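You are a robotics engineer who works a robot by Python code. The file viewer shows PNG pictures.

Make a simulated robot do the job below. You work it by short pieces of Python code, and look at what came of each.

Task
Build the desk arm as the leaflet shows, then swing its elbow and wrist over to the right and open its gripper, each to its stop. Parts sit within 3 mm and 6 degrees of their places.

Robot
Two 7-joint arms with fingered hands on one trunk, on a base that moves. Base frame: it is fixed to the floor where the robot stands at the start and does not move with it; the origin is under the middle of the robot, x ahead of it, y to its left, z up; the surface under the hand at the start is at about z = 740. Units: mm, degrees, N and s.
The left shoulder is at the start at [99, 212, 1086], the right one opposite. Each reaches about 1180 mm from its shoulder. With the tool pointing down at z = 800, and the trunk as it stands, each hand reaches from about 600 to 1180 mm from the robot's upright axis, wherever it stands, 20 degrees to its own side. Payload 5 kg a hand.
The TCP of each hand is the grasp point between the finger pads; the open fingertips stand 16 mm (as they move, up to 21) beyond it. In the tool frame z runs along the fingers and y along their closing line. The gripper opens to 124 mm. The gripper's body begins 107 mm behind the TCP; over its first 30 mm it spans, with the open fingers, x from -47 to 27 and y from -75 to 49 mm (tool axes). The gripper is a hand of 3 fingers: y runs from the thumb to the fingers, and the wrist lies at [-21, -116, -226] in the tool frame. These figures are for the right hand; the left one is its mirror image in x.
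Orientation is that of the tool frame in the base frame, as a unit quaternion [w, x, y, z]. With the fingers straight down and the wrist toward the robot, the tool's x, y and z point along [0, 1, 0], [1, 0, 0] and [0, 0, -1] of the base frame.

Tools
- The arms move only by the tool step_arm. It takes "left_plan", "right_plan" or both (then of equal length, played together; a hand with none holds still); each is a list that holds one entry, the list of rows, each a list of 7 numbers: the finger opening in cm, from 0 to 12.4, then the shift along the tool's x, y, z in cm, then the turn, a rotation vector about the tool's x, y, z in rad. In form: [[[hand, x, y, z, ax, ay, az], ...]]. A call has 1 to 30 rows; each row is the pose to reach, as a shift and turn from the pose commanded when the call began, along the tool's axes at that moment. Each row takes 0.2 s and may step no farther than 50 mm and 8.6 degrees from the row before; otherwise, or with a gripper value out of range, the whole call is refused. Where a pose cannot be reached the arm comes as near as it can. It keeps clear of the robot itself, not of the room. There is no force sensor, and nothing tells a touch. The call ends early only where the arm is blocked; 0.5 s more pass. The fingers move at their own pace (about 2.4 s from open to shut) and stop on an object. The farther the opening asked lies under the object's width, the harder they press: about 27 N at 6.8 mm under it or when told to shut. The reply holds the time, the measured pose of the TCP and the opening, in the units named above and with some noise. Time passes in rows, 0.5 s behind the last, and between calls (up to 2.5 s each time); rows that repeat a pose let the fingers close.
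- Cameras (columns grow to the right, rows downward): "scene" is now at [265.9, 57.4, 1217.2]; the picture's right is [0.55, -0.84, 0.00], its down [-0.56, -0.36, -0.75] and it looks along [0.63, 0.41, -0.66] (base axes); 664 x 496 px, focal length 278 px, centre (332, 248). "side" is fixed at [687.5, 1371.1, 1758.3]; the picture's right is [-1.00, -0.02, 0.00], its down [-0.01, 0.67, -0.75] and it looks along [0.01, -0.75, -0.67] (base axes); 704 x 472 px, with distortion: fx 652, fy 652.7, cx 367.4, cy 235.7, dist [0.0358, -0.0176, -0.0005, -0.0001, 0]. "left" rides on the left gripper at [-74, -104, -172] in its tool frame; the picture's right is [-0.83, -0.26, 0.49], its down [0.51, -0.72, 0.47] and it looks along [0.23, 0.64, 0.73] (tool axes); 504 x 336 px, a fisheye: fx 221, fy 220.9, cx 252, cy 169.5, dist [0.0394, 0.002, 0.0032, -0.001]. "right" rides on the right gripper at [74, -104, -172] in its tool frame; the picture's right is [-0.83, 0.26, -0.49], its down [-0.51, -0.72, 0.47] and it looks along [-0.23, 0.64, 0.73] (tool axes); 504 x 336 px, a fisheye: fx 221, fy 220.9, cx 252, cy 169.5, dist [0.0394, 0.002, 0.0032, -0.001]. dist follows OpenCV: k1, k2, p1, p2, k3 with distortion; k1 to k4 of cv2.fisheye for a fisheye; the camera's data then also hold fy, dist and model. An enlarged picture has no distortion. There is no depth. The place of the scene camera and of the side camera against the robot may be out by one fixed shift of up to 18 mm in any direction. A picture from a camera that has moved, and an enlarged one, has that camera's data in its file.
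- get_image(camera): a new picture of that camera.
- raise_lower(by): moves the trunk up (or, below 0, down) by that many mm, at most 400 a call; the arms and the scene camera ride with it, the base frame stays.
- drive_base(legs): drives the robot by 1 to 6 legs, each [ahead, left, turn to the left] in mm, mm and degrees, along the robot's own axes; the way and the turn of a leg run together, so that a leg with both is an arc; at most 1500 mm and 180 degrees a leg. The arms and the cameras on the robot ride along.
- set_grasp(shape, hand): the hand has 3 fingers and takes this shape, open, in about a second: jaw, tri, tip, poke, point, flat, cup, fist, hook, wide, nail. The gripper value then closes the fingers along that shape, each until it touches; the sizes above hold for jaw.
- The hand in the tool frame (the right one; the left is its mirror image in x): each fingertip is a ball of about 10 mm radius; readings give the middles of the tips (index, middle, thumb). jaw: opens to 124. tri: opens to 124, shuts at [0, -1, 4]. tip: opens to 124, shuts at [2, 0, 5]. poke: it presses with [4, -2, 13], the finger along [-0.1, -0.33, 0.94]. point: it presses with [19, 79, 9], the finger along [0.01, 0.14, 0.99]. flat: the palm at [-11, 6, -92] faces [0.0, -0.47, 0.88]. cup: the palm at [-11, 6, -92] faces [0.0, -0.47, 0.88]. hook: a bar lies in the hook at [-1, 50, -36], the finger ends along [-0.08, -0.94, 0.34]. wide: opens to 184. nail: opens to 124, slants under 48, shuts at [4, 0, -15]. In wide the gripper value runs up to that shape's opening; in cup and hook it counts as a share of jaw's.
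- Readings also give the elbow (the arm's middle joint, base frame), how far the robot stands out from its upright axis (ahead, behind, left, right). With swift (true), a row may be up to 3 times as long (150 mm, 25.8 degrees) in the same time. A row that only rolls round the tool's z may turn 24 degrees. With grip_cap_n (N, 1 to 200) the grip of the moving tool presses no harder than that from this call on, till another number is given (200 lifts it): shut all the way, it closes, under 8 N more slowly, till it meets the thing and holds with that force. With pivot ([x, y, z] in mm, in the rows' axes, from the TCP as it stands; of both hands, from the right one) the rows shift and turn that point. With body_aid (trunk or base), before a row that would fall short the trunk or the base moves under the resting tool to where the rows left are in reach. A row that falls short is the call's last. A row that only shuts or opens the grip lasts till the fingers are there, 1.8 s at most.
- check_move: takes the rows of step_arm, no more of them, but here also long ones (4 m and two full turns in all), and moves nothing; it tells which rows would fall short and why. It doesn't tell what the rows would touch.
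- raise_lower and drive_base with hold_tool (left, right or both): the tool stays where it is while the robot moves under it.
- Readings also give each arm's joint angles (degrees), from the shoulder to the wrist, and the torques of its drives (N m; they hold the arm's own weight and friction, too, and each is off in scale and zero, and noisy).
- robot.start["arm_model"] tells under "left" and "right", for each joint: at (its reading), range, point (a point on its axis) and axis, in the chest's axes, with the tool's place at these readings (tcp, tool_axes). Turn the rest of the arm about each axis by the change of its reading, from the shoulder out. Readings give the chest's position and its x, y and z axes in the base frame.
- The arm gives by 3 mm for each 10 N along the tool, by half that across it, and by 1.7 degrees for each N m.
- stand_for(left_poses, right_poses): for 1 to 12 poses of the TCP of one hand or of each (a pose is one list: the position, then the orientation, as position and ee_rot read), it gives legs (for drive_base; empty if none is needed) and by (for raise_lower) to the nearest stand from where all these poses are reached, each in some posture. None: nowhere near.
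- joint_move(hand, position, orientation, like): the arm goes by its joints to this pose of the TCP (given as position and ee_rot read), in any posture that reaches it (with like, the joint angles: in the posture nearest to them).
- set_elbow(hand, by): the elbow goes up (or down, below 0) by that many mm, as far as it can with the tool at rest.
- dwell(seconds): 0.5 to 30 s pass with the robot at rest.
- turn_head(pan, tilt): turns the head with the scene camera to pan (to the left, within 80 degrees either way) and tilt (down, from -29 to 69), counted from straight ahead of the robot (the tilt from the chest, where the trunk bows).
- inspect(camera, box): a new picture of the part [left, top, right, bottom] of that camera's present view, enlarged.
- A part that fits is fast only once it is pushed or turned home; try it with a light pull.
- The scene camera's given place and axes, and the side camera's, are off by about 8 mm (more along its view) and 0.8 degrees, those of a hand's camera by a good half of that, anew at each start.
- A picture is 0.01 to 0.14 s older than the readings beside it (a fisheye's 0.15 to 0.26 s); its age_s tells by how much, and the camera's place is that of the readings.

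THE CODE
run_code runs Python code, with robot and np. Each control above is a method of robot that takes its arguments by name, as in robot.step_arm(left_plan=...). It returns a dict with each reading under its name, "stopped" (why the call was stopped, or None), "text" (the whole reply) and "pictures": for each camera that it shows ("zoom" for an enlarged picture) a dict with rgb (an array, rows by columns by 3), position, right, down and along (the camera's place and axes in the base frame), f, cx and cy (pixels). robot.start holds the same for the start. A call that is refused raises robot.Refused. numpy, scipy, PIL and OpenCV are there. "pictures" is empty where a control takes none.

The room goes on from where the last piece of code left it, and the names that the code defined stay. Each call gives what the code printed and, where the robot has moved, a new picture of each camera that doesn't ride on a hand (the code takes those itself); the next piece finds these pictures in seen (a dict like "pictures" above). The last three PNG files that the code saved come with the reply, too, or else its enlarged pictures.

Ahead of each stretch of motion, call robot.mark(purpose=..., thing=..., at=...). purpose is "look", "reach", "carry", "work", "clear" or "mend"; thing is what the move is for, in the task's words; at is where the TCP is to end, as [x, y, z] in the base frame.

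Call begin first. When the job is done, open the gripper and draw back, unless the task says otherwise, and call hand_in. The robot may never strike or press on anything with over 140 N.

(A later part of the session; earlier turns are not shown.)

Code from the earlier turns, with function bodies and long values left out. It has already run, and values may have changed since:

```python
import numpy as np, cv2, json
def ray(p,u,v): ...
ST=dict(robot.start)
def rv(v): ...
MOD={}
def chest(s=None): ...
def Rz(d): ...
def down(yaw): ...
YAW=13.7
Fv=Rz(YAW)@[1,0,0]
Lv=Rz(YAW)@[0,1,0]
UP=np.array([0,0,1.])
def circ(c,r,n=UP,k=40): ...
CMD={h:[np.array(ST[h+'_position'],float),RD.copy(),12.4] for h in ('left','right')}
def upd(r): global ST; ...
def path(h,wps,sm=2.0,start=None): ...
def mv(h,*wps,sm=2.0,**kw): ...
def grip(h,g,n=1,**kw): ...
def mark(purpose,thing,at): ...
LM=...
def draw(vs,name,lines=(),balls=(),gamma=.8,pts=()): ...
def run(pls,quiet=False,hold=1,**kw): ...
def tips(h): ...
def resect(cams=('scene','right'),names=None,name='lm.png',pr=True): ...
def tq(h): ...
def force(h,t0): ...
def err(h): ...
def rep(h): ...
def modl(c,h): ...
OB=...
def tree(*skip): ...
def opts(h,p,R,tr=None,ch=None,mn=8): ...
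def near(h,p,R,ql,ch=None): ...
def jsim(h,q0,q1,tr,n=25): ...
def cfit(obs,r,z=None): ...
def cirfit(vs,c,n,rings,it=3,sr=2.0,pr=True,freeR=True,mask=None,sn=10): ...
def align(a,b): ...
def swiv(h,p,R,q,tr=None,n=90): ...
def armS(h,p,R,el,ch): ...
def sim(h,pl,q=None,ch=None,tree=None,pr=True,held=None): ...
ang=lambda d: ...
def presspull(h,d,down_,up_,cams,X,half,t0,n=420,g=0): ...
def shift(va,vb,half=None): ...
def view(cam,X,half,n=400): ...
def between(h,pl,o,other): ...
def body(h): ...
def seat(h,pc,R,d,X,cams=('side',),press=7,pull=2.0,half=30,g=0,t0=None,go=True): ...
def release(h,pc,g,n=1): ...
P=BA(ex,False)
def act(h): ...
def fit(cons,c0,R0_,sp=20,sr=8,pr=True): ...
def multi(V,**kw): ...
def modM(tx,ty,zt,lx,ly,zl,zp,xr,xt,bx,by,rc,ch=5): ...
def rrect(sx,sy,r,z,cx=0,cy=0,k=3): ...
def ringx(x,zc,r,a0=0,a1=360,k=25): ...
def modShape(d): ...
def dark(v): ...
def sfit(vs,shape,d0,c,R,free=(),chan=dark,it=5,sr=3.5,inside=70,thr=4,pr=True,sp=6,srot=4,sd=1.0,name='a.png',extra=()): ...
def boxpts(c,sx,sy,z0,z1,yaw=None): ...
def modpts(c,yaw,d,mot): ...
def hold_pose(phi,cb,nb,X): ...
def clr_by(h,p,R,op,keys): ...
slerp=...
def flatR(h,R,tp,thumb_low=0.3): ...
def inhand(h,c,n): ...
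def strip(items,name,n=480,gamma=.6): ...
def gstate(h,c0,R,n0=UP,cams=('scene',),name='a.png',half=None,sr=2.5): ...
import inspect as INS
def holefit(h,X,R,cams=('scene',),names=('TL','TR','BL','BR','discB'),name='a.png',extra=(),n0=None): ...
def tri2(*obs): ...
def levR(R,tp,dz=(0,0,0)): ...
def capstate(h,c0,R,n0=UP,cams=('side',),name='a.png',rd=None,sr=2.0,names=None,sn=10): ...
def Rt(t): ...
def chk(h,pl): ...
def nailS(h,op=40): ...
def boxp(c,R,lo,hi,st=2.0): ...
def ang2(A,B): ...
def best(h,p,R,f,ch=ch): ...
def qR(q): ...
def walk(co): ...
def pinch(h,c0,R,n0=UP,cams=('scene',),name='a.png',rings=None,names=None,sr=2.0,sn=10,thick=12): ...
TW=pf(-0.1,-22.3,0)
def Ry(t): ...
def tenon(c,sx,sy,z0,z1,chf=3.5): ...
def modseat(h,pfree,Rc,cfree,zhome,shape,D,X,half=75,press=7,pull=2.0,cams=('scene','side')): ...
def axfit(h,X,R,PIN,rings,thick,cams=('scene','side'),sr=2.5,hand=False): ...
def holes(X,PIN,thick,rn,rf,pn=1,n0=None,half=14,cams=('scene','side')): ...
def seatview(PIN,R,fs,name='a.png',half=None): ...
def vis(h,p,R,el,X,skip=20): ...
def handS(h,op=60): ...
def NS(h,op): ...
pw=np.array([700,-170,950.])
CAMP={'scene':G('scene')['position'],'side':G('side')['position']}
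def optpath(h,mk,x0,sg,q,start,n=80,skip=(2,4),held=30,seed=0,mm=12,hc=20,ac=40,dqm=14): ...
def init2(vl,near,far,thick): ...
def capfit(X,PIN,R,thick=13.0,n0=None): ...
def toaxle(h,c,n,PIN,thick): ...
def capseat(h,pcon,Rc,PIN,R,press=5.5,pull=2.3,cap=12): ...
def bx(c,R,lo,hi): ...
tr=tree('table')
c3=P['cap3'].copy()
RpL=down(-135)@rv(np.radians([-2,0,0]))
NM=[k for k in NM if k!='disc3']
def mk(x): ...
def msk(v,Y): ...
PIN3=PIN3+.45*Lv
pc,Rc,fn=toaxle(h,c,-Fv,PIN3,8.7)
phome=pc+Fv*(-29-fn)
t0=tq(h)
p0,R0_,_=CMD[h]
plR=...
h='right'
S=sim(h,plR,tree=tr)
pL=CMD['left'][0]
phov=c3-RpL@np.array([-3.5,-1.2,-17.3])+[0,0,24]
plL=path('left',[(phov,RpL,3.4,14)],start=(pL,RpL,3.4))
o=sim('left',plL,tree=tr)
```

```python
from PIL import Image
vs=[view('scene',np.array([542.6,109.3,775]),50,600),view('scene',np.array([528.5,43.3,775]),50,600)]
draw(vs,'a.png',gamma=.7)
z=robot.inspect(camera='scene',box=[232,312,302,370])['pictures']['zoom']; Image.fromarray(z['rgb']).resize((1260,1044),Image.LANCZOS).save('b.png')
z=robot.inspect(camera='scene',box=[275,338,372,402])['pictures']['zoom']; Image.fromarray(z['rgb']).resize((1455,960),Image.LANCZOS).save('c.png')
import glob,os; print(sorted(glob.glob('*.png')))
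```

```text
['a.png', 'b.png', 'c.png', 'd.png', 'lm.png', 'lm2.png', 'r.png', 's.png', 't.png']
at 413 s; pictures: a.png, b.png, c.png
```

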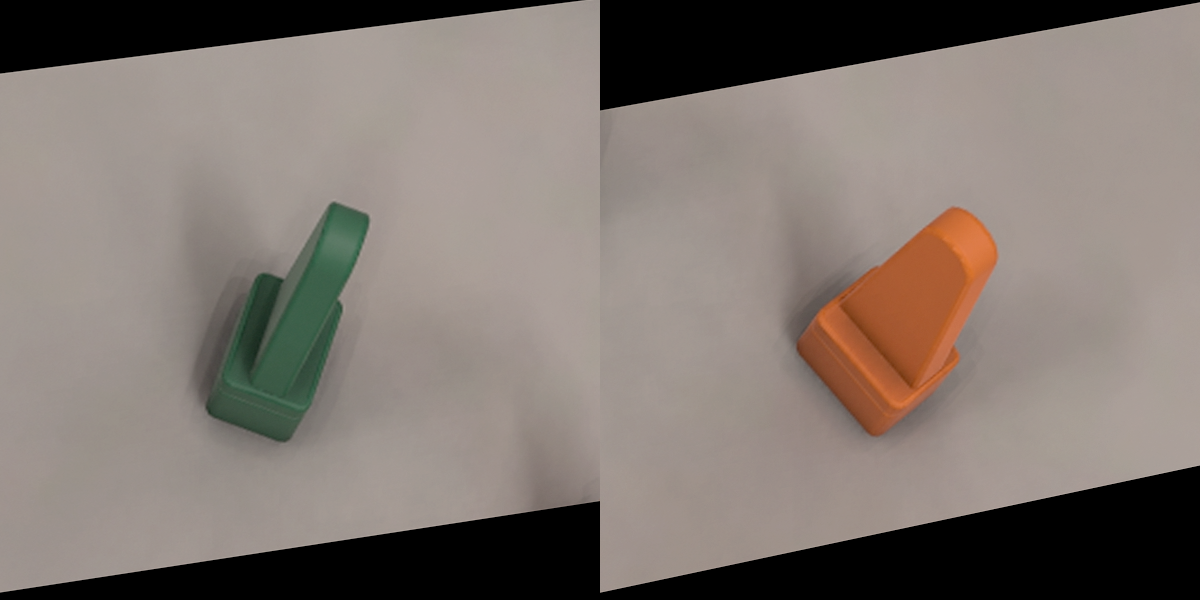

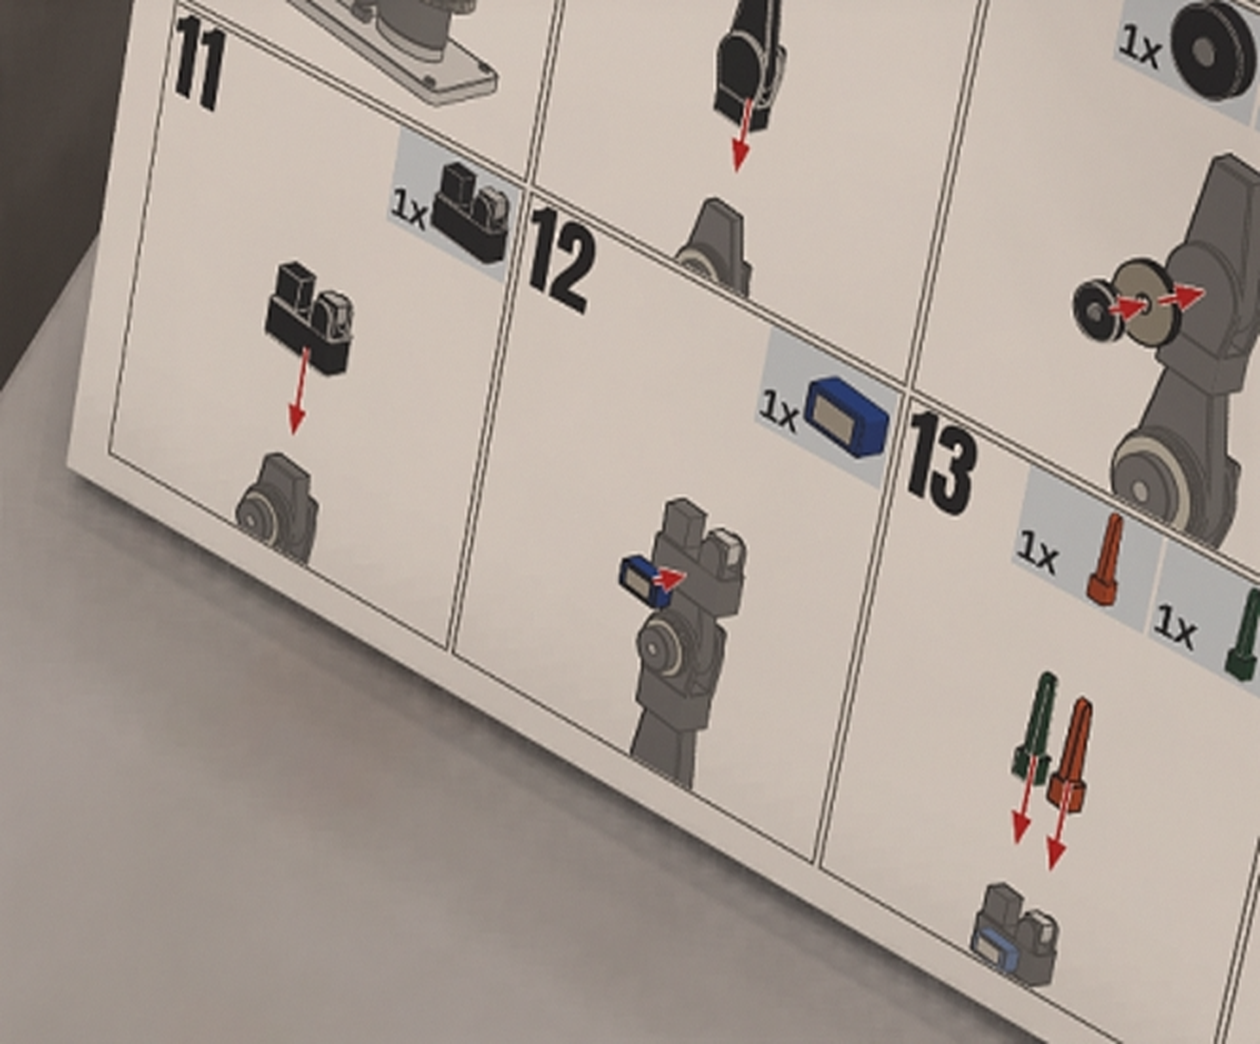

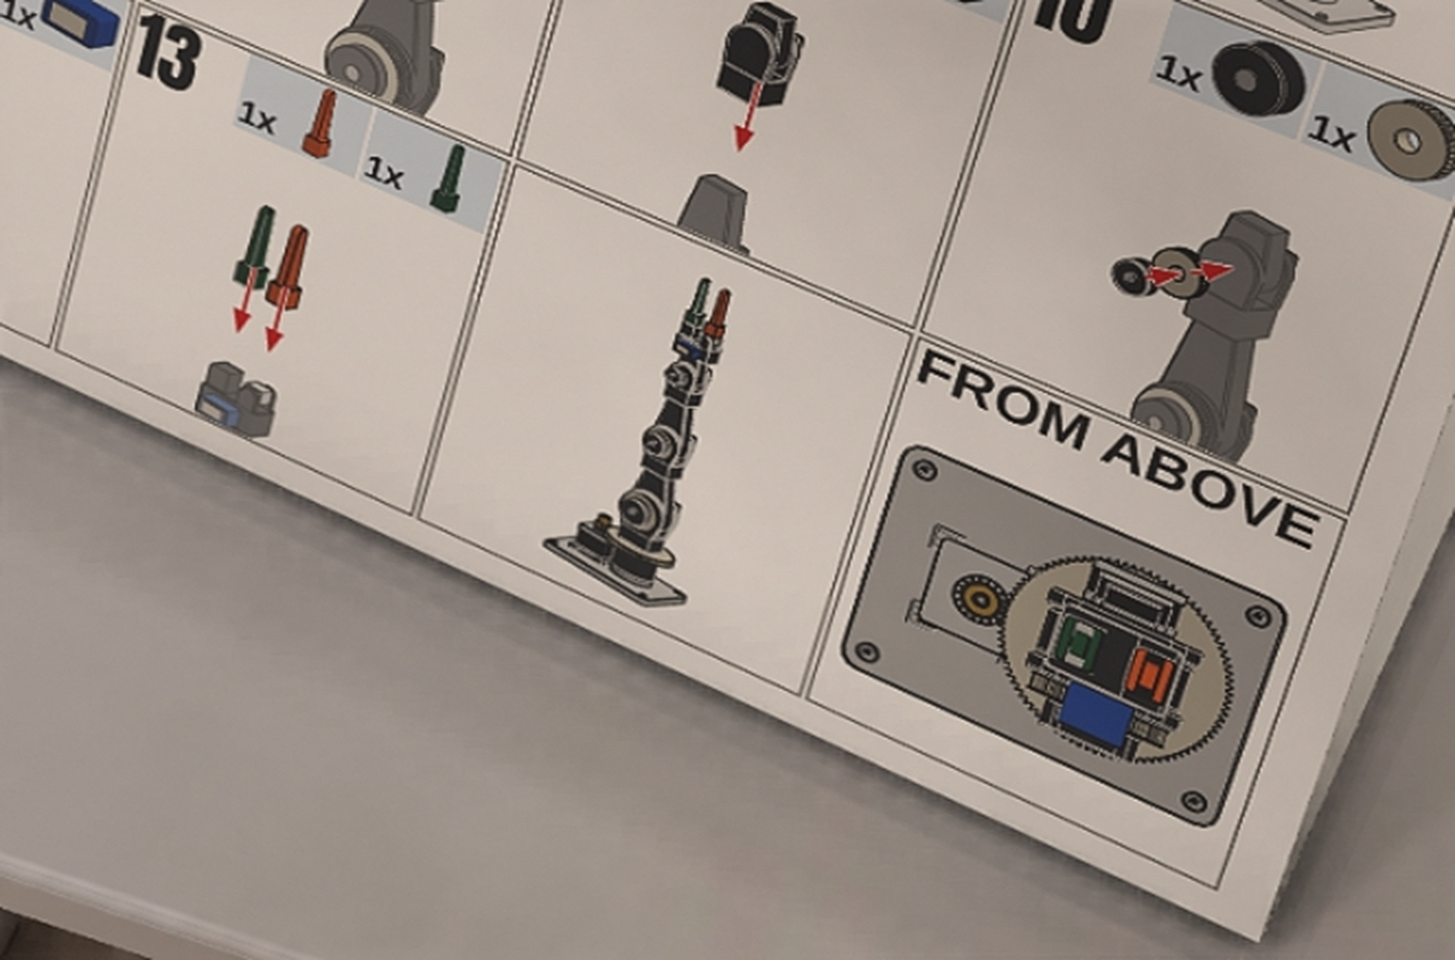

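```python
print(MOD['right']['rng'], chest(), CAMP)
```

```text
[[ -66.  170.]
 [ -23.  147.]
 [-147.  147.]
 [   2.  144.]
 [-164.  164.]
 [-115.  115.]
 [-172.  172.]] (array([  85.2,   88.7, 1378.4]), array([[ 0.99,  0.  ,  0.13],
       [ 0.  ,  1.  ,  0.  ],
       [-0.13,  0.  ,  0.99]])) {'scene': array([ 219.3,  146.9, 1533.8]), 'side': array([ 687.5, 1371.1, 1758.3])}
at 413 s; pictures: none, as the robot has not moved
```

```python
def finShape(d):
    blk=np.vstack([rrect(d['bx'],d['by'],2,0.5),rrect(d['bx'],d['by'],2,d['bh'])])
    r=d['r']; a=np.linspace(0,np.pi,9)
    prof=[(d['w']/2,d['bh']),(-d['w']/2,d['bh'])]+[(r*np.cos(t),d['H']-r+r*np.sin(t)) for t in a]
    bl=np.array([[x,s*d['t']/2+d['oy'],z] for x,z in prof for s in (-1,1)])
    return [blk,bl]
def satch(v):
    a=v['rgb'].astype(np.float32); s=(a.max(2)-a.min(2))/(a.max(2)+1)
    return cv2.GaussianBlur(200-330*np.minimum(s,.55),(0,0),1.2)
def onz(v,u,w,z):
    o,d=ray(v,u,w); return o+d*(z-o[2])/d[2]
for v,pp in zip(vs,[[(207,412),(289,443)],[(197,347),(276,438)]]):
    A=[onz(v,*q,739.5) for q in pp]; print(A,np.linalg.norm(A[0]-A[1]),ang(A[0]-A[1]))
DF=dict(bx=24,by=17,bh=16,w=21,r=6,H=71,t=7,oy=0)
print(onz(vs[0],283,340,755.5),onz(vs[1],283,335,755.5))
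```

```text
[array([531.75, 115.3 , 739.5 ]), array([532.32, 100.17, 739.5 ])] 15.14723200397897 92.14947051738788
[array([528.15,  53.09, 739.5 ]), array([517.41,  35.17, 739.5 ])] 20.89498853681748 59.06772988006072
[542.94 108.5  755.5 ] [529.39  41.59 755.5 ]
at 413 s; pictures: none, as the robot has not moved
```

```python
resect(('scene',),names=NM)
vG=[view('scene',np.array([542.6,109.3,770]),34,700)]; vO=[view('scene',np.array([528.5,43.3,770]),34,700)]
def fitflat(vs,shape,D,c,yaw,free,chan,inside,name):
    # part stands on the table: hold z and tilt by strong extra terms
    cc=np.array(c,float); R=Rz(yaw)
    for k in range(2):
        cc2,R2,dd=sfit(vs,shape,D,cc,R,free=free,chan=chan,inside=inside,sr=2.5,name=name,pr=(k==1),sd=1.5,extra=[(dict(vs[0]),[0,0,0],0,0)][:0])
        o=vs[0]['position']; cc=o+(cc2-o)*(739.5-o[2])/(cc2[2]-o[2]); R=Rz(ang(R2[:,0]))
    return cc,ang(R[:,0]),dd
cG,yG,dG=fitflat(vG,finShape,DF,[543.5,108.2,739.5],2,('bx','by','bh','w','r','H','t'),satch,150,'a.png')
cO,yO,dO=fitflat(vO,finShape,DF,[529.7,40,739.5],59,('bx','by','bh','w','r','H','t'),satch,150,'b.png')
print(cG,yG,cO,yO)
```

```text
scene dev [-0.05 -0.   -0.05  0.   -0.01  0.01] {'TL': 0.2, 'BL': 0.2, 'BR': 0.1}
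sfit [542.8  108.25 739.09] plate [-150.46   57.17  739.09] rot(f,l,z) [ -0.3   -0.88 -11.06] inl 42 / 45 {'bx': 22.4, 'by': 15.0, 'bh': 15.7, 'w': 21.2, 'r': 5.5, 'H': 71.0, 't': 6.0} sd [2.31 0.29 5.57 0.2  0.99 0.77]
sfit [529.42  40.72 738.8 ] plate [-179.74   -5.13  738.8 ] rot(f,l,z) ('yaw', np.float64(59.02479088697047), array([-0.01,  0.  ,  1.  ])) inl 47 / 47 {'bx': 22.3, 'by': 16.6, 'bh': 16.4, 'w': 20.3, 'r': 6.0, 'H': 70.8, 't': 6.6} sd [2.21 0.77 5.6  0.46 0.89 0.82]
[542.63 108.27 739.5 ] 2.9060907246172563 [529.15  40.81 739.5 ] 59.02479088697047
at 413 s; pictures: lm.png, a.png, b.png
```

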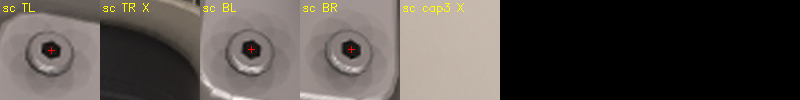

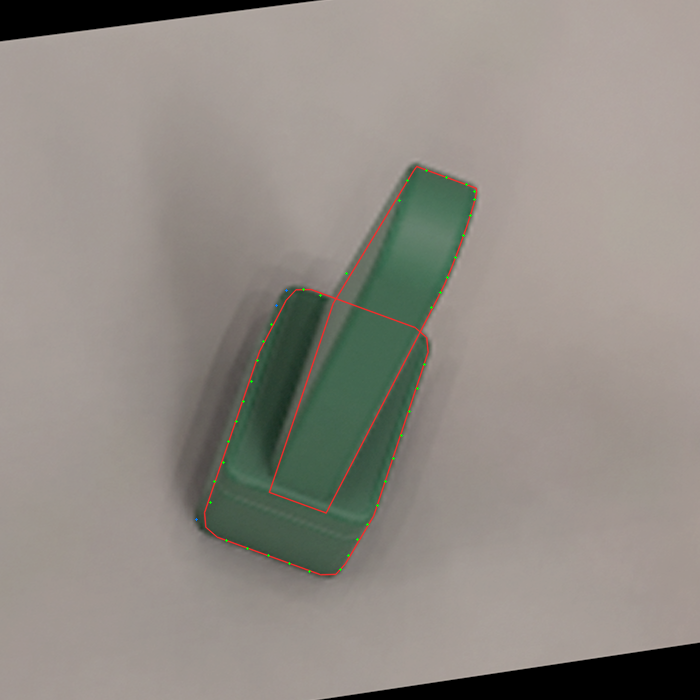

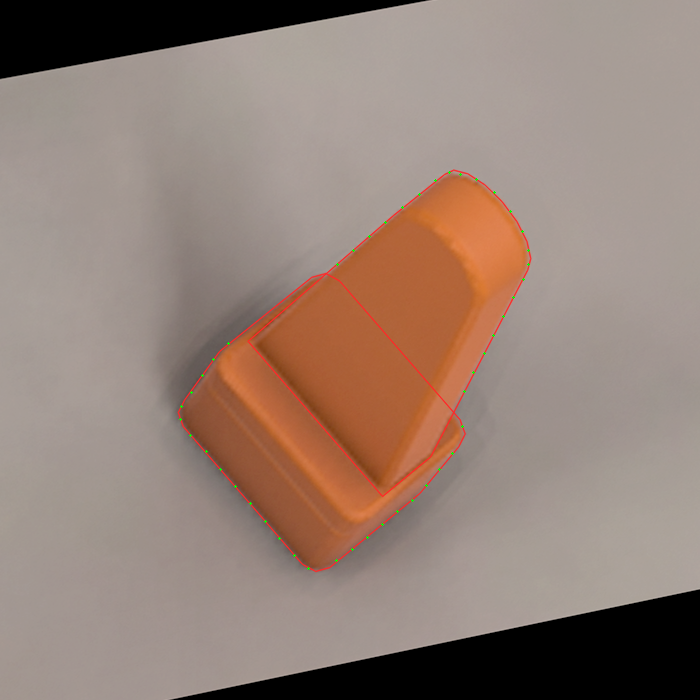

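```python
DF=dict(bx=22,by=16,bh=16,w=20,r=5.6,H=71,t=6.2,oy=0)
def lean(yaw,a,tx=-2): return down(yaw)@rv([0,np.radians(a),0])@rv([np.radians(tx),0,0])
print(Rz(-YAW)@lean(YAW,15)[:,2], (RpL-down(-135)@rv([np.radians(-2),0,0])).round(3).max())
for nm,p,R in [('green',cG,lean(3,15)),('orange',cO,lean(59,15)),('placeG',TW*[1,1,0]+Lv*14+[0,0,1145],lean(YAW,15)),('placeO',TW*[1,1,0]-Lv*14+[0,0,1145],lean(YAW,15)),('wait',np.array([600,-150,980.]),lean(50,15))]:
    print(nm,opts('right',p,R,tr))
```

```text
[ 0.03  0.26 -0.97] 0.0
green [([68, 34, -118, 115, -2, -64, 121], 1155, 28, 118)]
orange [([61, 49, -101, 107, 63, -22, 8], 1166, 36, 146), ([3, 10, -11, 107, -134, 81, 140], 902, 30, 146)]
placeG [([124, 40, -124, 122, 57, -41, 93], 1529, 21, 215), ([124, 40, -124, 122, -123, 41, -87], 1529, 21, 215)]
placeO [([119, 45, -118, 122, 59, -44, 85], 1490, 22, 222), ([119, 45, -118, 122, -121, 44, -95], 1490, 22, 222), ([-54, 138, 53, 122, 58, -38, 90], 1536, 8, 222), ([-54, 138, 53, 122, -122, 38, -90], 1536, 8, 222)]
wait [([86, 74, -102, 118, 101, -35, -14], 1335, 26, 320), ([16, 25, 6, 118, -115, 100, 158], 955, 14, 320), ([-54, 118, 28, 118, 129, -17, -33], 1462, 12, 320), ([-46, 130, 13, 118, 7, 11, 94], 1531, 17, 320)]
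at 413 s; pictures: none, as the robot has not moved
```

```python
h='right'; p0,R0_,_=CMD[h]
def mk(x):
    Rw=lean(x[0],x[1]); pw_=np.array([x[2],x[3],x[4]])
    return [(p0-Fv*30,R0_,4.5,10),(p0-Fv*x[5]-Lv*x[6]+[0,0,x[7]],slerp(R0_,Rw,.25),4.5,32),(pw_,Rw,4.5,40)]
for x0 in ([5,30,600,-110,990,55,45,-10],[0,45,600,-110,990,55,45,-10]):
    plR=path(h,mk(x0),start=(p0,R0_,4.5),sm=2.5); o=sim(h,plR,tree=tr); print([int(s[4]) for s in o])
# left at the real pick height
pp=c3-RpL@np.array([-3.5,-1.2,-17.3]); 
o=sim('left',path('left',[(pp,RpL,3.4,14)]),tree=tr); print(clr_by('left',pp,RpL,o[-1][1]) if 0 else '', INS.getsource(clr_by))
print(opts('left',pp,RpL,tr))
```

```text
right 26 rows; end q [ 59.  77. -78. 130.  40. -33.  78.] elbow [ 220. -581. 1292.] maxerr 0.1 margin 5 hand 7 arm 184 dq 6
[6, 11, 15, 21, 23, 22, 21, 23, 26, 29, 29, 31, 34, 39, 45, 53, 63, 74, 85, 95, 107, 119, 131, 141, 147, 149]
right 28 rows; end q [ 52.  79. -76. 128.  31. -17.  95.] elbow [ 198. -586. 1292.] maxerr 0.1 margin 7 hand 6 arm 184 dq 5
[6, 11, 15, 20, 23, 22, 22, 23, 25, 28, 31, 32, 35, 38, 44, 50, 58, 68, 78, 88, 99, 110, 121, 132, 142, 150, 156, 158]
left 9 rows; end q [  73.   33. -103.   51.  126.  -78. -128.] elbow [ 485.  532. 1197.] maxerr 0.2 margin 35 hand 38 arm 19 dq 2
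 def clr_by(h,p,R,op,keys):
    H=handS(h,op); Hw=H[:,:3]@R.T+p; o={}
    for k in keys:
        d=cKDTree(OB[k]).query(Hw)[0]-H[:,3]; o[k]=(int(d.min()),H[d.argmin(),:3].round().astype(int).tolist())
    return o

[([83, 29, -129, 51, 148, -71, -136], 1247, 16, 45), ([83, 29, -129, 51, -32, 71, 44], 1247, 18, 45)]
at 413 s; pictures: none, as the robot has not moved
```

```python
h='right'
plR=path(h,mk([15,25,630,-125,960,45,60,-20]),start=(p0,R0_,4.5),sm=2.5); o=sim(h,plR,tree=tr); print([int(s[4]) for s in o])
assert min(s[4] for s in o[3:])>14 and max(s[2] for s in o)<1
mark('clear','small pulley',plR[-1][0])
grip(h,4.5,n=1,hold=0,quiet=True,grip_cap_n=200)
run({h:plR},hold=0)
h='left'
mark('reach','small cap',phov)
upd(robot.set_grasp(shape='nail',hand='left')); CMD[h][2]=12.4
upd(robot.set_elbow(hand='left',by=40)); rep(h)
plL=path('left',[(phov,RpL,3.4,12)]); o=sim('left',plL+path('left',[(pp,RpL,3.4,14)],start=(phov,RpL,3.4)),tree=tr)
```

```text
right 25 rows; end q [ 69.  74. -89. 122.  55. -28.  55.] elbow [ 254. -572. 1296.] maxerr 0.1 margin 9 hand 7 arm 184 dq 7
[6, 11, 15, 21, 20, 17, 16, 17, 20, 20, 23, 28, 36, 42, 48, 57, 67, 77, 89, 103, 113, 124, 136, 144, 146]
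right t 420.0 cmd [ 630. -125.  960.] err(f,l,z) [ 1.25 -1.09 -0.59] rot [0.1 0.2 0.2] w 44.6 
  q [ 68.  73. -87. 121.  57. -28.  53.] el [ 256. -569. 1293.] tips [[3.3, 32.0, -14.8], [-12.7, -4.6, -57.0], [3.0, -32.4, -17.5]]
left t 422.1 cmd [741.94 361.11 830.85] err(f,l,z) [-0.45  0.69 -0.02] rot [ 0.  -0.2  0.2] w 116.4 
  q [  88.   37. -118.   64.  136.  -75. -125.] el [ 495.  569. 1291.] tips [[0.4, 69.1, 4.2], [13.2, -3.6, -55.8], [0.5, -72.0, 1.7]]
left 12 rows; end q [  79.   31. -117.   51.  137.  -74. -132.] elbow [ 503.  521. 1226.] maxerr 0.2 margin 27 hand 38 arm 34 dq 2
at 422 s; pictures: scene, side
```

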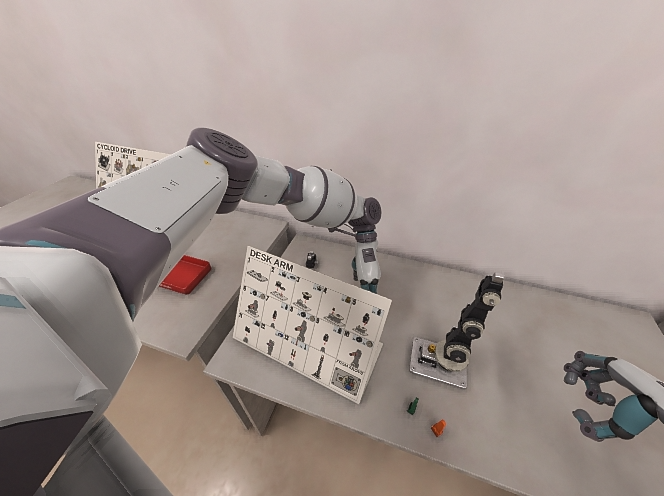

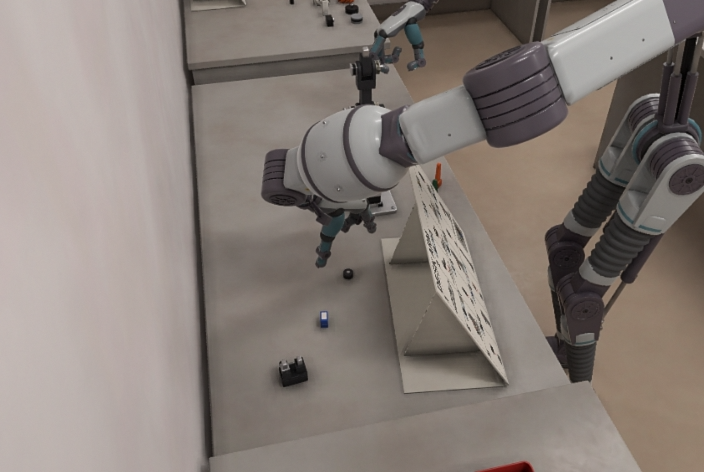

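```python
h='left'; FORCE={}
run({h:plL},hold=1)
vl=seatview(PIN3,15,(20.3,29),'b.png')
print(LM.get('cap3') if 'LM' in globals() else None, P['cap3'])
c,n,cb,nb=pinch(h,c3,11,cams=('side',),rings=[(3.25,0,-1),(10.2,-.6,1)],names=NM,sr=1.5,sn=.5,thick=13)
```

```text
left t 426.4 cmd [741.85 361.73 759.33] err(f,l,z) [-0.03  0.64 -1.51] rot [ 0.1 -0.1  0. ] w 34.4 
  q [  81.   33. -116.   55.  136.  -74. -130.] el [ 500.  540. 1241.] tips [[-4.2, 25.1, -15.8], [13.1, -4.5, -58.2], [-3.3, -27.1, -17.3]]
(1, 3.3) [740.65 365.48 752.58]
circle [740.67 365.55 752.6 ] plate [103.66 259.12 752.6 ] normal(f,l,z) [-0.017, -0.033, 0.999] r [ 3.4  11.04] inliers 179 / 188 sd [0.03 0.14 0.16 0.58 0.54]
hand err [-1.64  0.87 -1.75] tips (radial,height) [(26.4, 22.4), (15.0, 63.1), (26.0, 20.5)] in hand [-1.75 -2.57  4.9 ] [0.017, 0.065, -0.998]
at 426 s; pictures: scene, side, b.png, lm.png, a.png
```

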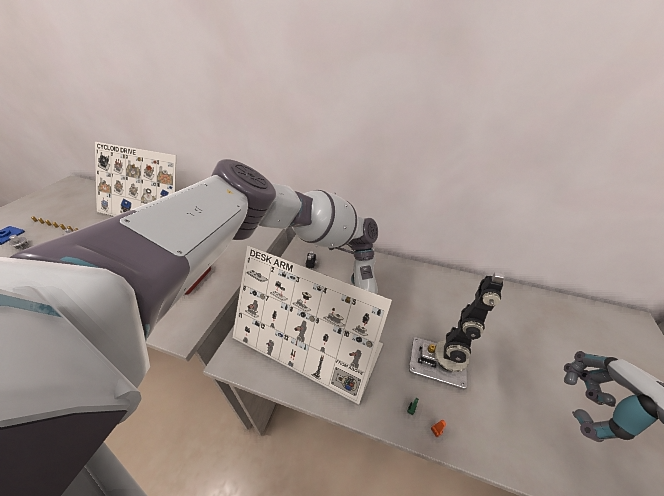

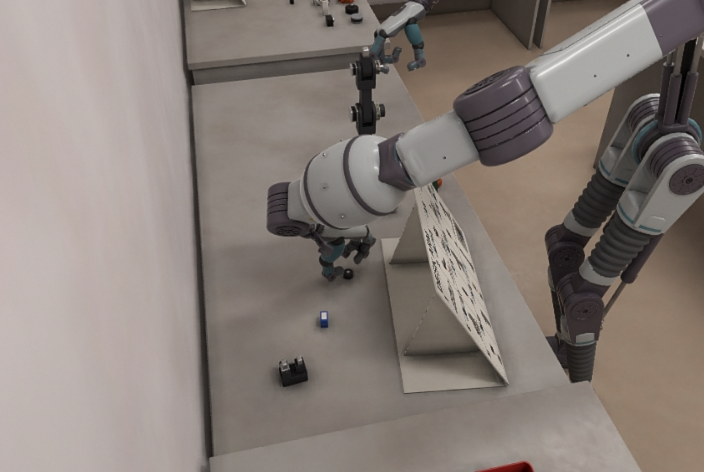

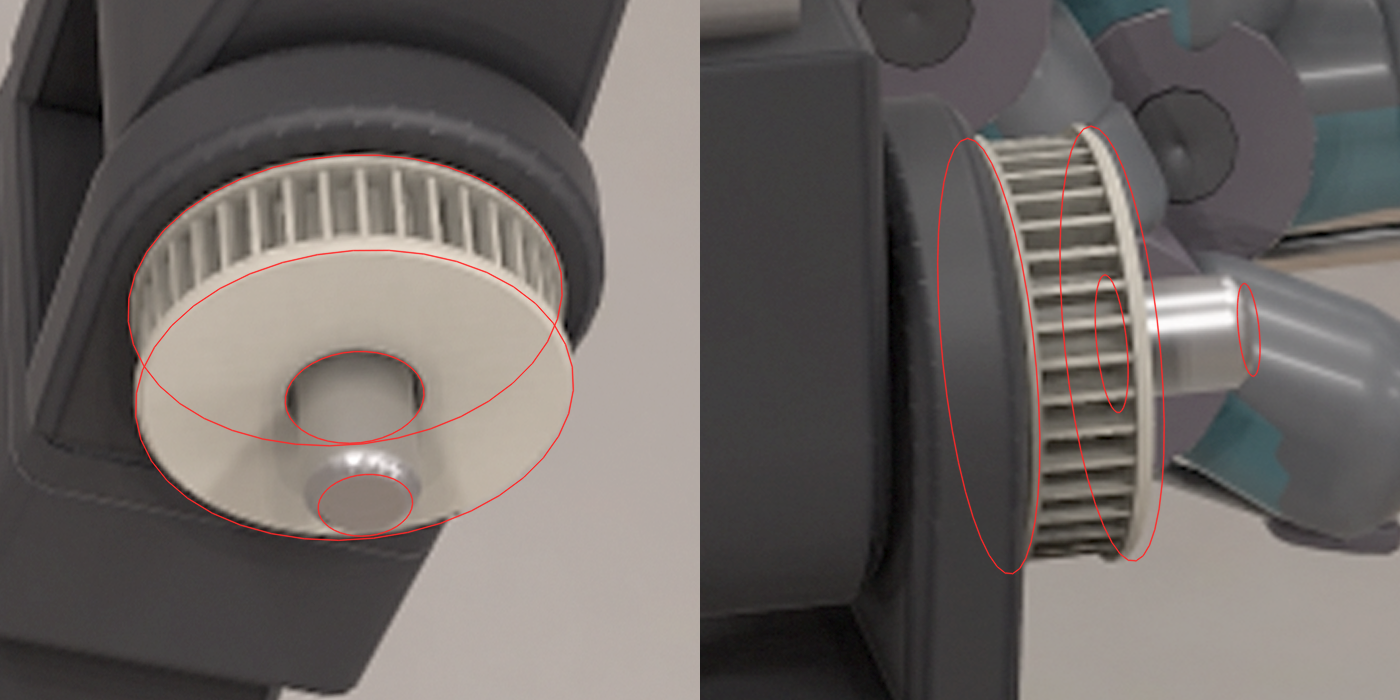

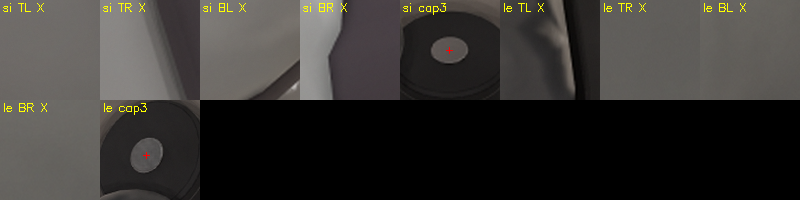

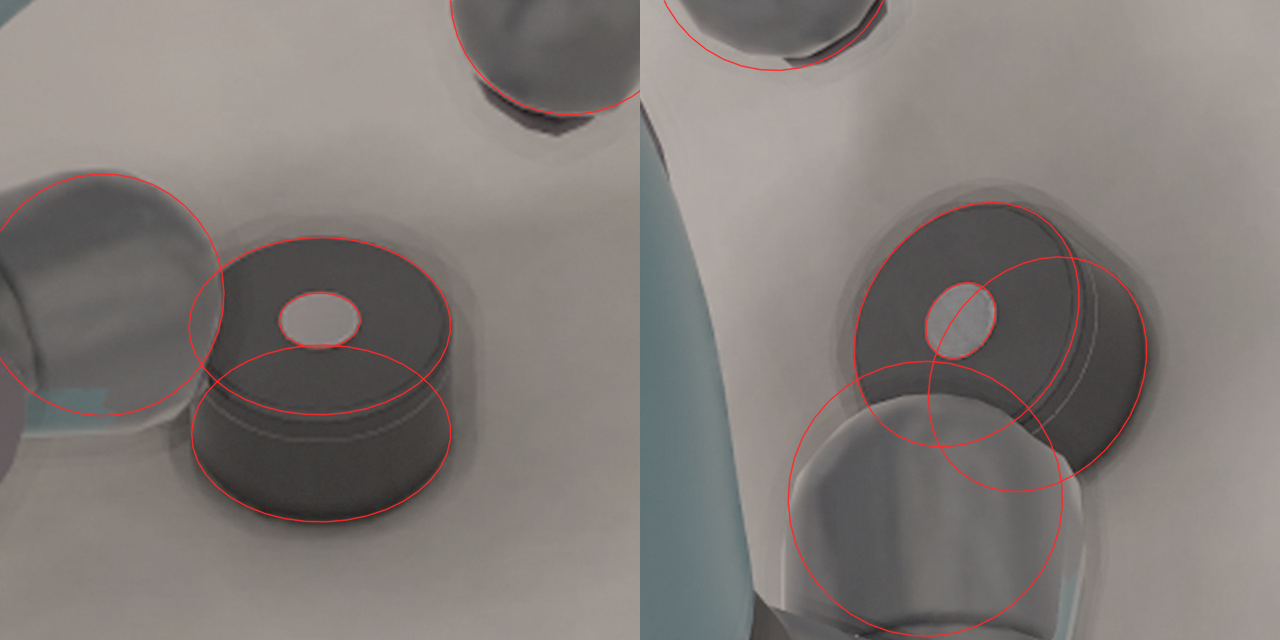

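```python
h='left'; pa,Ra=act(h); tp=np.array(ST[h+'_fingertips'])@Ra.T+pa; mid=(tp[0]+tp[2])/2; print(tp,mid,c3)
d=np.r_[c3[:2]-mid[:2],739.5+10.8-mid[2]]; print(d)
pg=CMD[h][0]+d; t0=tq(h)
mark('reach','small cap',pg)
mv(h,(pg+[0,0,14],RpL,3.4,8),(pg,RpL,3.4,5),sm=1,quiet=True); print(err(h),force(h,t0))
grip(h,0,n=4,grip_cap_n=5,hold=0)
mark('carry','small cap',PIN3-Fv*45)
mv(h,(pg+[0,0,4],RpL,0,4),(pg+[0,0,20],RpL,0,8),sm=1)
LM.pop('cap3',None); NM=[n_ for n_ in NM if n_!='cap3']
X=c3+[0,0,19]
vs=[view(c_,X,27,640) for c_ in ('side','left')]
c,n,L=cirfit(vs,X,UP,[(3.4,0,-1),(10.9,-.6,1)],sr=2,it=4,sn=5); draw(vs,'a.png',L+[circ(c-13*n,11,n)],gamma=.6)
pa,Ra=act(h); print(Ra.T@(c-pa),Ra.T@n)
```

```text
[[719.91 348.18 774.23]
 [754.12 357.82 815.58]
 [757.47 384.47 773.97]] [738.69 366.33 774.1 ] [740.65 365.48 752.58]
[  1.97  -0.84 -23.8 ]
[-0.32  0.79  0.31] [-0.07  0.03 -0.67]
left t 429.8 cmd [743.82 360.89 735.53] err(f,l,z) [-0.37  0.64  0.36] rot [ 0.1 -0.1  0. ] w 16.4 
  q [  79.   31. -117.   51.  137.  -74. -132.] el [ 504.  521. 1225.] tips [[-6.0, 15.8, -14.5], [13.2, -4.9, -65.7], [-1.6, -22.3, -17.1]]
left t 431.0 cmd [743.82 360.89 755.53] err(f,l,z) [-0.61 -0.   -0.7 ] rot [ 0.  -0.1  0.1] w 16.4 
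  q [  80.   33. -116.   54.  136.  -74. -130.] el [ 498.  532. 1236.] tips [[-6.0, 15.8, -14.5], [13.0, -3.4, -67.7], [-3.4, -22.3, -16.7]]
circle [741.07 358.49 764.74] plate [102.34 252.17 764.74] normal(f,l,z) [-0.01, -0.097, 0.995] r [ 3.71 11.76] inliers 128 / 149 sd [0.07 0.26 0.29 0.88 0.82]
[-0.2   3.61 -9.26] [ 0.08  0.09 -0.99]
at 431 s; pictures: scene, side, a.png
```

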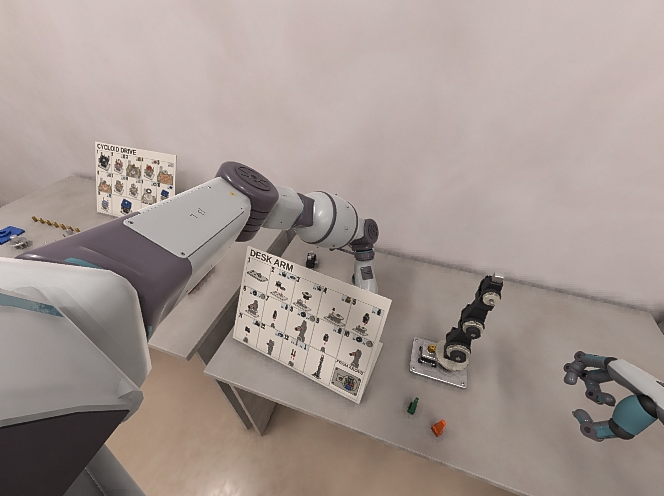

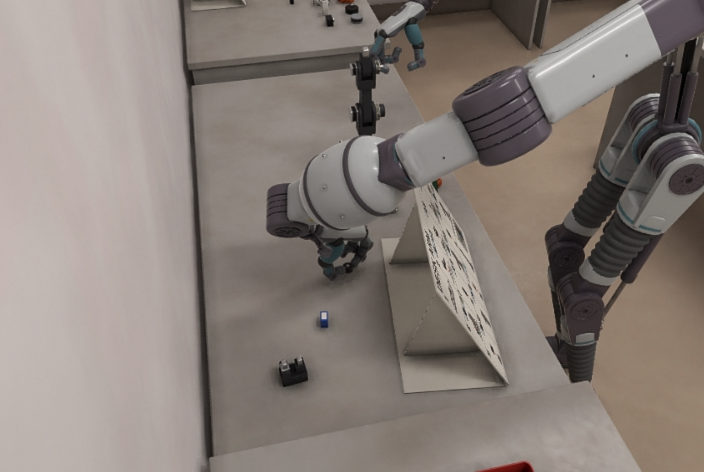

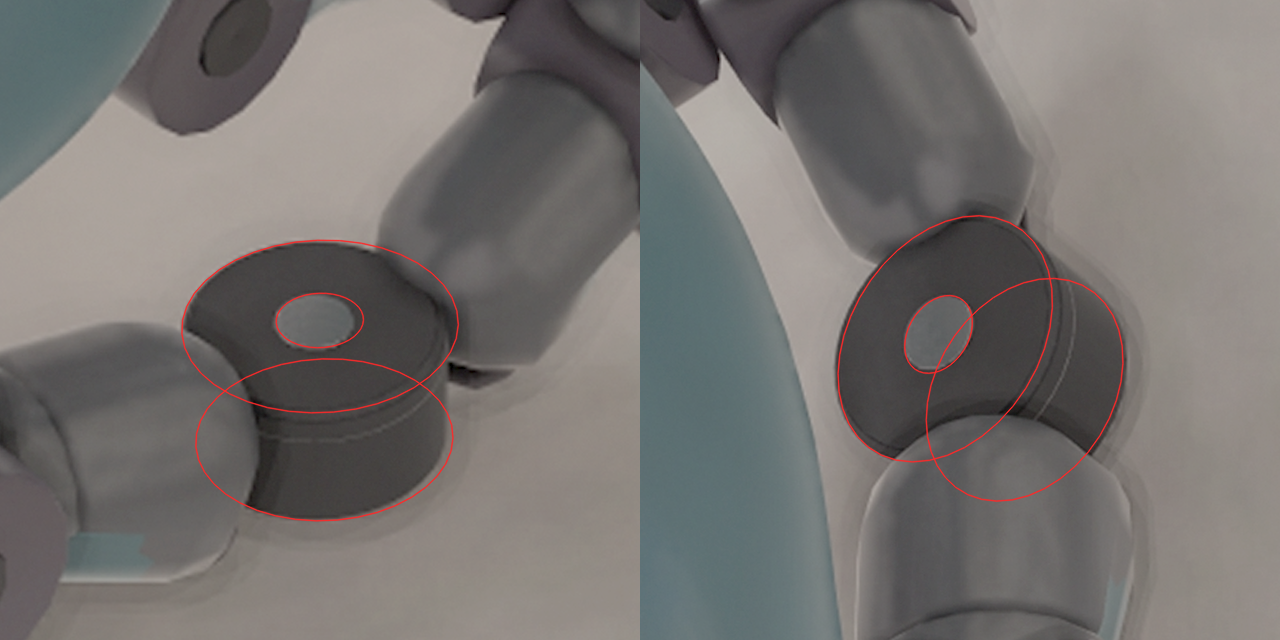

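```python
h='left'
c,n,L=cirfit(vs[1:],X,UP,[(3.35,0,-1),(11.0,-.6,1)],sr=1.5,it=4,sn=3,freeR=False)
pa,Ra=act(h); print(Ra.T@(c-pa),Ra.T@n)
cbL=np.array([-4.6,-3.0,-17.0]); nbL=np.array([0,.04,-1.]); nbL/=np.linalg.norm(nbL)
OB['disc3']=np.vstack([circ(PIN3-Fv*f_,r_,Fv) for f_,r_ in ((21,15),(29,15),(38,4))]); tr=tree('table')
for phi in (-20,-10,0,10,20):
    p,R=hold_pose(phi,cbL,nbL,PIN3-Fv*58); print(phi,opts(h,p,R,tr))
```

```text
circle [749.39 390.98 805.5 ] plate [118.26 281.69 805.5 ] normal(f,l,z) [-0.185, -0.145, 0.972] r [ 3.35 11.  ] inliers 60 / 72 sd [0.36 1.35 1.66 0.85 1.07]
[-17.23 -23.9  -50.96] [ 0.03  0.26 -0.96]
-20 [([-6, -4, -23, 126, 16, -13, -98], 906, 18, 184), ([62, 37, -100, 126, 123, 73, -153], 1137, 18, 130)]
-10 [([-5, -4, -23, 128, 9, -23, -99], 905, 16, 193), ([9, 18, -40, 128, 143, 30, 144], 916, 16, 189)]
0 [([-3, -4, -24, 129, 4, -32, -102], 904, 14, 202), ([16, 23, -46, 129, 149, 41, 137], 934, 14, 187)]
10 [([-2, -5, -25, 131, 0, -41, -106], 903, 13, 202), ([36, 33, -66, 131, 150, 58, 147], 1015, 13, 164)]
20 [([0, -6, -26, 131, -5, -50, -110], 903, 12, 202)]
at 431 s; pictures: none, as the robot has not moved
```

```python
h='left'; pS,RS,_=CMD[h]
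def mk(x):
    pe,Re=hold_pose(float(np.clip(x[0],-22,6)),cbL,nbL,PIN3-Fv*58)
    R1=rv(x[4:7]*.01)@slerp(RS,Re,.12); R2=rv(x[10:13]*.01)@slerp(RS,Re,.6)
    return [(pS+[0,0,50],RS,0,25),(x[1:4],R1,0,40),(x[7:10],R2,0,40),(pe-Fv*35,Re,0,35),(pe,Re,0,12)]
best=[]
for seed in range(3):
    pl,xx=optpath(h,mk,[-8, 740,330,1090, 0,0,0, 640,190,1130, 0,0,0],np.array([6,25,25,25,15,15,15,30,30,25,20,20,20.]),None,CMD[h],n=70,skip=(2,4),seed=seed,mm=12,hc=30,ac=34)
    best.append((pl,xx))
```

```text
[  -2.52  741.22  327.43 1026.32   59.98  -43.74   66.61  681.25  138.46
 1136.53 -101.65  -79.53   17.26] m 11 hand 28 arm 50 err 0.3 dq 15 rows 39 [ 65.  37. -99. 129. -42. -71.   8.]
[ -11.93  763.29  302.25 1050.71   36.23  -55.9    15.54  725.27   75.3
 1254.77   87.65  -42.97   42.  ] m 10 hand 28 arm 49 err 0.3 dq 13 rows 31 [  91.   26. -131.  127.  -42.  -92.   38.]
[   4.62  739.77  403.95  984.89   70.21   43.63  -34.39  744.39   88.13
 1221.84  -25.42  -73.04  -43.37] m 10 hand 27 arm 50 err 0.3 dq 13 rows 37 [  93.   27. -128.  130.  150.   86. -157.]
at 431 s; pictures: none, as the robot has not moved
```

```python
pl,xx=optpath(h,mk,best[1][1]*np.r_[1,1,1,1,.8,.8,.8,1,1,1,.8,.8,.8]+np.r_[0,0,0,0,0,0,0,-60,60,-60,0,0,0],np.array([3,15,15,15,8,8,8,20,20,20,10,10,10.]),None,CMD[h],n=140,skip=(2,4),seed=5,mm=11,hc=28,ac=34)
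o=sim(h,pl,tree=tr)
for (p,R,g),a in list(zip(pl,o))[::2]: print(p.round(),R[:,2].round(2),a[0].round(),a[1].round(),int(a[3]),int(a[4]),int(a[5]),int(a[6]))
print(vis(h,pl[-1][0],pl[-1][1],o[-1][1],PIN3-Fv*50)); chk(h,pl)
```

```text
[ -11.39  710.95  283.89 1094.7    74.83  -51.52   48.34  781.15   87.17
 1271.09   57.52  -42.28   49.51] m 11 hand 29 arm 50 err 0.3 dq 14 rows 30 [  92.   25. -132.  127.  -41.  -93.   39.]
left 30 rows; end q [  92.   25. -132.  127.  -41.  -93.   39.] elbow [ 546.  478. 1315.] maxerr 0.3 margin 11 hand 12 arm 50 dq 14
[744. 361. 761.] [-0.02 -0.02 -1.  ] [  81.   33. -116.   54.  136.  -74. -130.] [ 502.  533. 1242.] 27 50 49 0
[743. 359. 802.] [-0.01 -0.01 -1.  ] [  85.   36. -117.   62.  135.  -73. -126.] [ 497.  557. 1275.] 28 62 75 5
[737. 345. 864.] [ 0.12  0.12 -0.99] [  95.   41. -122.   80.  126.  -61. -108.] [ 484.  594. 1345.] 25 64 124 10
[730. 328. 930.] [ 0.26  0.3  -0.92] [ 108.   42. -130.   96.  111.  -51.  -83.] [ 477.  600. 1423.] 17 39 170 12
[722. 310. 996.] [ 0.36  0.47 -0.8 ] [ 118.   39. -134.  107.   94.  -50.  -56.] [ 477.  583. 1488.] 12 40 189 13
[ 715.  292. 1062.] [ 0.43  0.63 -0.65] [ 123.   35. -133.  114.   80.  -59.  -33.] [ 482.  555. 1531.] 14 65 182 10
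[ 722.  254. 1121.] [ 0.53  0.68 -0.51] [ 125.   31. -129.  119.   69.  -66.  -19.] [ 488.  527. 1557.] 17 67 196 6
[ 742.  197. 1173.] [ 0.67  0.64 -0.38] [ 127.   28. -126.  122.   57.  -69.   -8.] [ 497.  497. 1572.] 20 47 215 6
[ 762.  140. 1224.] [ 0.78  0.59 -0.22] [ 127.   23. -124.  123.   44.  -74.    1.] [ 508.  458. 1585.] 21 67 229 6
[ 770.   91. 1254.] [ 0.85  0.53 -0.07] [ 126.   19. -123.  123.   31.  -79.    9.] [ 520.  427. 1581.] 20 103 229 7
[ 736.   75. 1212.] [ 0.9   0.44 -0.06] [ 119.   20. -126.  129.   13.  -85.   21.] [ 540.  434. 1530.] 14 72 212 9
[ 694.   63. 1157.] [ 0.94  0.34 -0.05] [ 110.   20. -130.  133.   -8.  -92.   32.] [ 558.  436. 1458.] 11 29 207 10
[ 653.   52. 1104.] [ 0.97  0.24 -0.01] [ 100.   19. -135.  132.  -29.  -99.   39.] [ 565.  434. 1373.] 11 30 183 10
[ 648.   50. 1080.] [0.98 0.2  0.01] [  94.   21. -135.  129.  -39.  -98.   40.] [ 557.  451. 1327.] 11 28 153 2
[ 666.   55. 1080.] [0.98 0.2  0.01] [  93.   24. -133.  128.  -40.  -94.   39.] [ 549.  472. 1319.] 14 13 145 0
{'scene': 31, 'side': 42}
every row is in reach
left fingertips at the last pose, as now bent (base frame): [[658.0, 37.0, 1077.0], [600.0, 48.0, 1091.0], [648.0, 73.0, 1073.0]]
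at 431 s; pictures: scene, side
```

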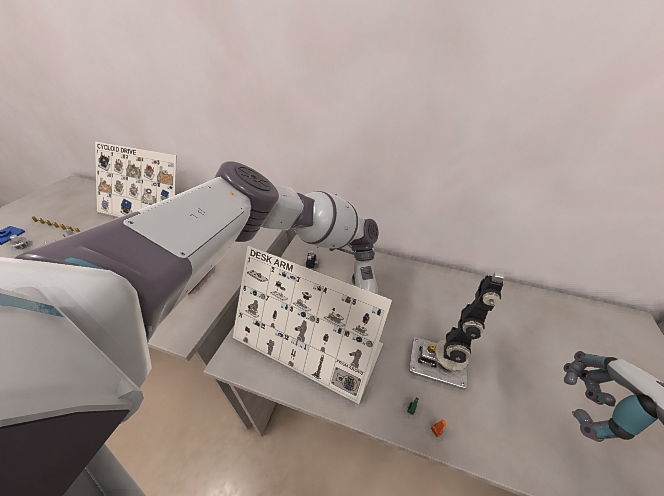

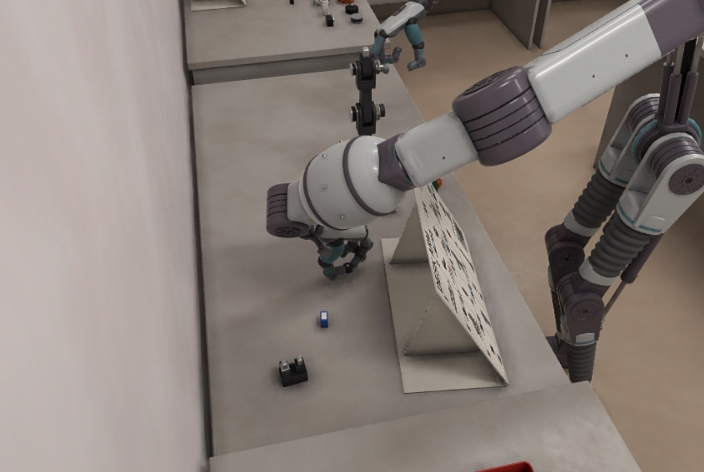

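```python
def optpath2(h,mk,x0,sg,q,start,n=80,skip=(2,4),held=30,seed=0,mm=12,hc=20,ac=40,dqm=14,wl=.003):
    rs=np.random.RandomState(seed); bx_=np.array(x0,float); bs=None
    for i in range(n):
        x=bx_+(rs.randn(len(bx_))*sg*[1,.5,.25][i%3] if i else 0); pl=path(h,mk(x),start=start,sm=2.5); o=sim(h,pl,q=q,tree=tr,held=held,pr=False)
        oo=o[skip[0]:len(o)-skip[1]]; m=min(a[3] for a in o); ch_=min(a[4] for a in oo); ca=min(a[5] for a in o); e=max(a[2] for a in o); dq=max(a[6] for a in o)
        Ln=np.linalg.norm(np.diff([a[0] for a in pl],axis=0),axis=1).sum()
        k=[m/mm,ch_/hc,ca/ac,dqm/dq]; s=sum(min(a,1) for a in k)+2*min(min(k),1)-e*.3-len(pl)*.03-Ln*wl
        if bs is None or s>bs: bs,bx_,bp,bi=s,x,pl,'m %.0f hand %.0f arm %.0f err %.1f dq %.0f rows %d len %.0f '%(m,ch_,ca,e,dq,len(pl),Ln)+str(o[-1][0].round())
    print(bx_.round(1).tolist(),bi); return bp,bx_
def show(h,pl,o,k=2):
    for (p,R,g),a in list(zip(pl,o))[::k]: print(p.round(),R[:,2].round(2),a[0].round(),a[1].round(),int(a[3]),int(a[4]),int(a[5]),int(a[6]))
x1=xx.copy(); x1[7:10]=[700,130,1160]; x1[1:4]=[720,300,1050]
pl,x1=optpath2(h,mk,x1,np.array([3,15,15,15,10,10,10,20,20,20,10,10,10.]),None,CMD[h],n=210,skip=(2,4),seed=1,mm=10,hc=28,ac=34,dqm=15)
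o=sim(h,pl,tree=tr); show(h,pl,o); print(vis(h,pl[-1][0],pl[-1][1],o[-1][1],PIN3-Fv*50))
```

```text
[-9.9, 725.5, 308.4, 1074.9, 80.7, -86.8, 53.4, 700.8, 121.9, 1204.8, 50.6, -25.4, 74.9] m 9 hand 26 arm 50 err 0.3 dq 15 rows 31 len 710 [  94.   24. -133.  128.  -39.  -93.   39.]
left 31 rows; end q [  94.   24. -133.  128.  -39.  -93.   39.] elbow [ 551.  470. 1327.] maxerr 0.3 margin 9 hand 12 arm 50 dq 15
[744. 361. 761.] [-0.02 -0.02 -1.  ] [  81.   33. -116.   54.  136.  -74. -130.] [ 502.  533. 1242.] 27 50 49 0
[743. 360. 800.] [-0.   -0.01 -1.  ] [  85.   36. -117.   62.  135.  -73. -126.] [ 497.  557. 1274.] 28 62 74 5
[741. 352. 849.] [ 0.15  0.1  -0.98] [  94.   42. -121.   79.  126.  -59. -111.] [ 481.  596. 1335.] 25 68 112 9
[738. 343. 898.] [ 0.32  0.26 -0.91] [ 105.   43. -130.   95.  110.  -47.  -89.] [ 471.  610. 1402.] 17 38 142 12
[734. 333. 947.] [ 0.46  0.41 -0.79] [ 113.   42. -135.  106.   86.  -43.  -59.] [ 470.  603. 1455.] 11 29 153 15
[731. 324. 996.] [ 0.56  0.56 -0.62] [ 115.   41. -133.  115.   63.  -54.  -34.] [ 472.  596. 1470.] 14 28 171 11
[ 728.  314. 1045.] [ 0.6   0.68 -0.41] [ 115.   38. -130.  120.   51.  -69.  -19.] [ 486.  575. 1476.] 16 46 160 7
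[ 722.  282. 1092.] [ 0.61  0.74 -0.27] [ 115.   34. -127.  124.   45.  -81.   -8.] [ 505.  544. 1483.] 19 67 160 5
[ 714.  220. 1136.] [ 0.64  0.73 -0.24] [ 115.   29. -122.  127.   41.  -88.    3.] [ 523.  507. 1492.] 17 38 184 5
[ 705.  155. 1181.] [ 0.66  0.73 -0.2 ] [ 115.   23. -118.  127.   38.  -95.   12.] [ 541.  458. 1501.] 16 25 218 4
[ 691.  111. 1186.] [ 0.73  0.66 -0.18] [ 114.   19. -118.  130.   28.  -98.   22.] [ 552.  430. 1493.] 13 38 237 6
[ 672.   89. 1150.] [ 0.85  0.51 -0.15] [ 110.   19. -125.  134.    8.  -99.   31.] [ 560.  426. 1459.] 9 27 230 10
[ 652.   67. 1114.] [ 0.93  0.35 -0.08] [ 105.   17. -133.  134.  -15. -101.   38.] [ 569.  418. 1411.] 9 31 215 11
[ 642.   50. 1085.] [ 0.98  0.22 -0.01] [  98.   18. -138.  131.  -33. -101.   41.] [ 568.  424. 1357.] 9 35 169 6
[ 659.   53. 1080.] [0.98 0.2  0.01] [  96.   21. -135.  128.  -38.  -96.   40.] [ 558.  453. 1338.] 11 19 153 1
[ 669.   55. 1080.] [0.98 0.2  0.01] [  94.   24. -133.  128.  -39.  -93.   39.] [ 551.  470. 1327.] 13 11 147 0
{'scene': 30, 'side': 42}
at 431 s; pictures: none, as the robot has not moved
```

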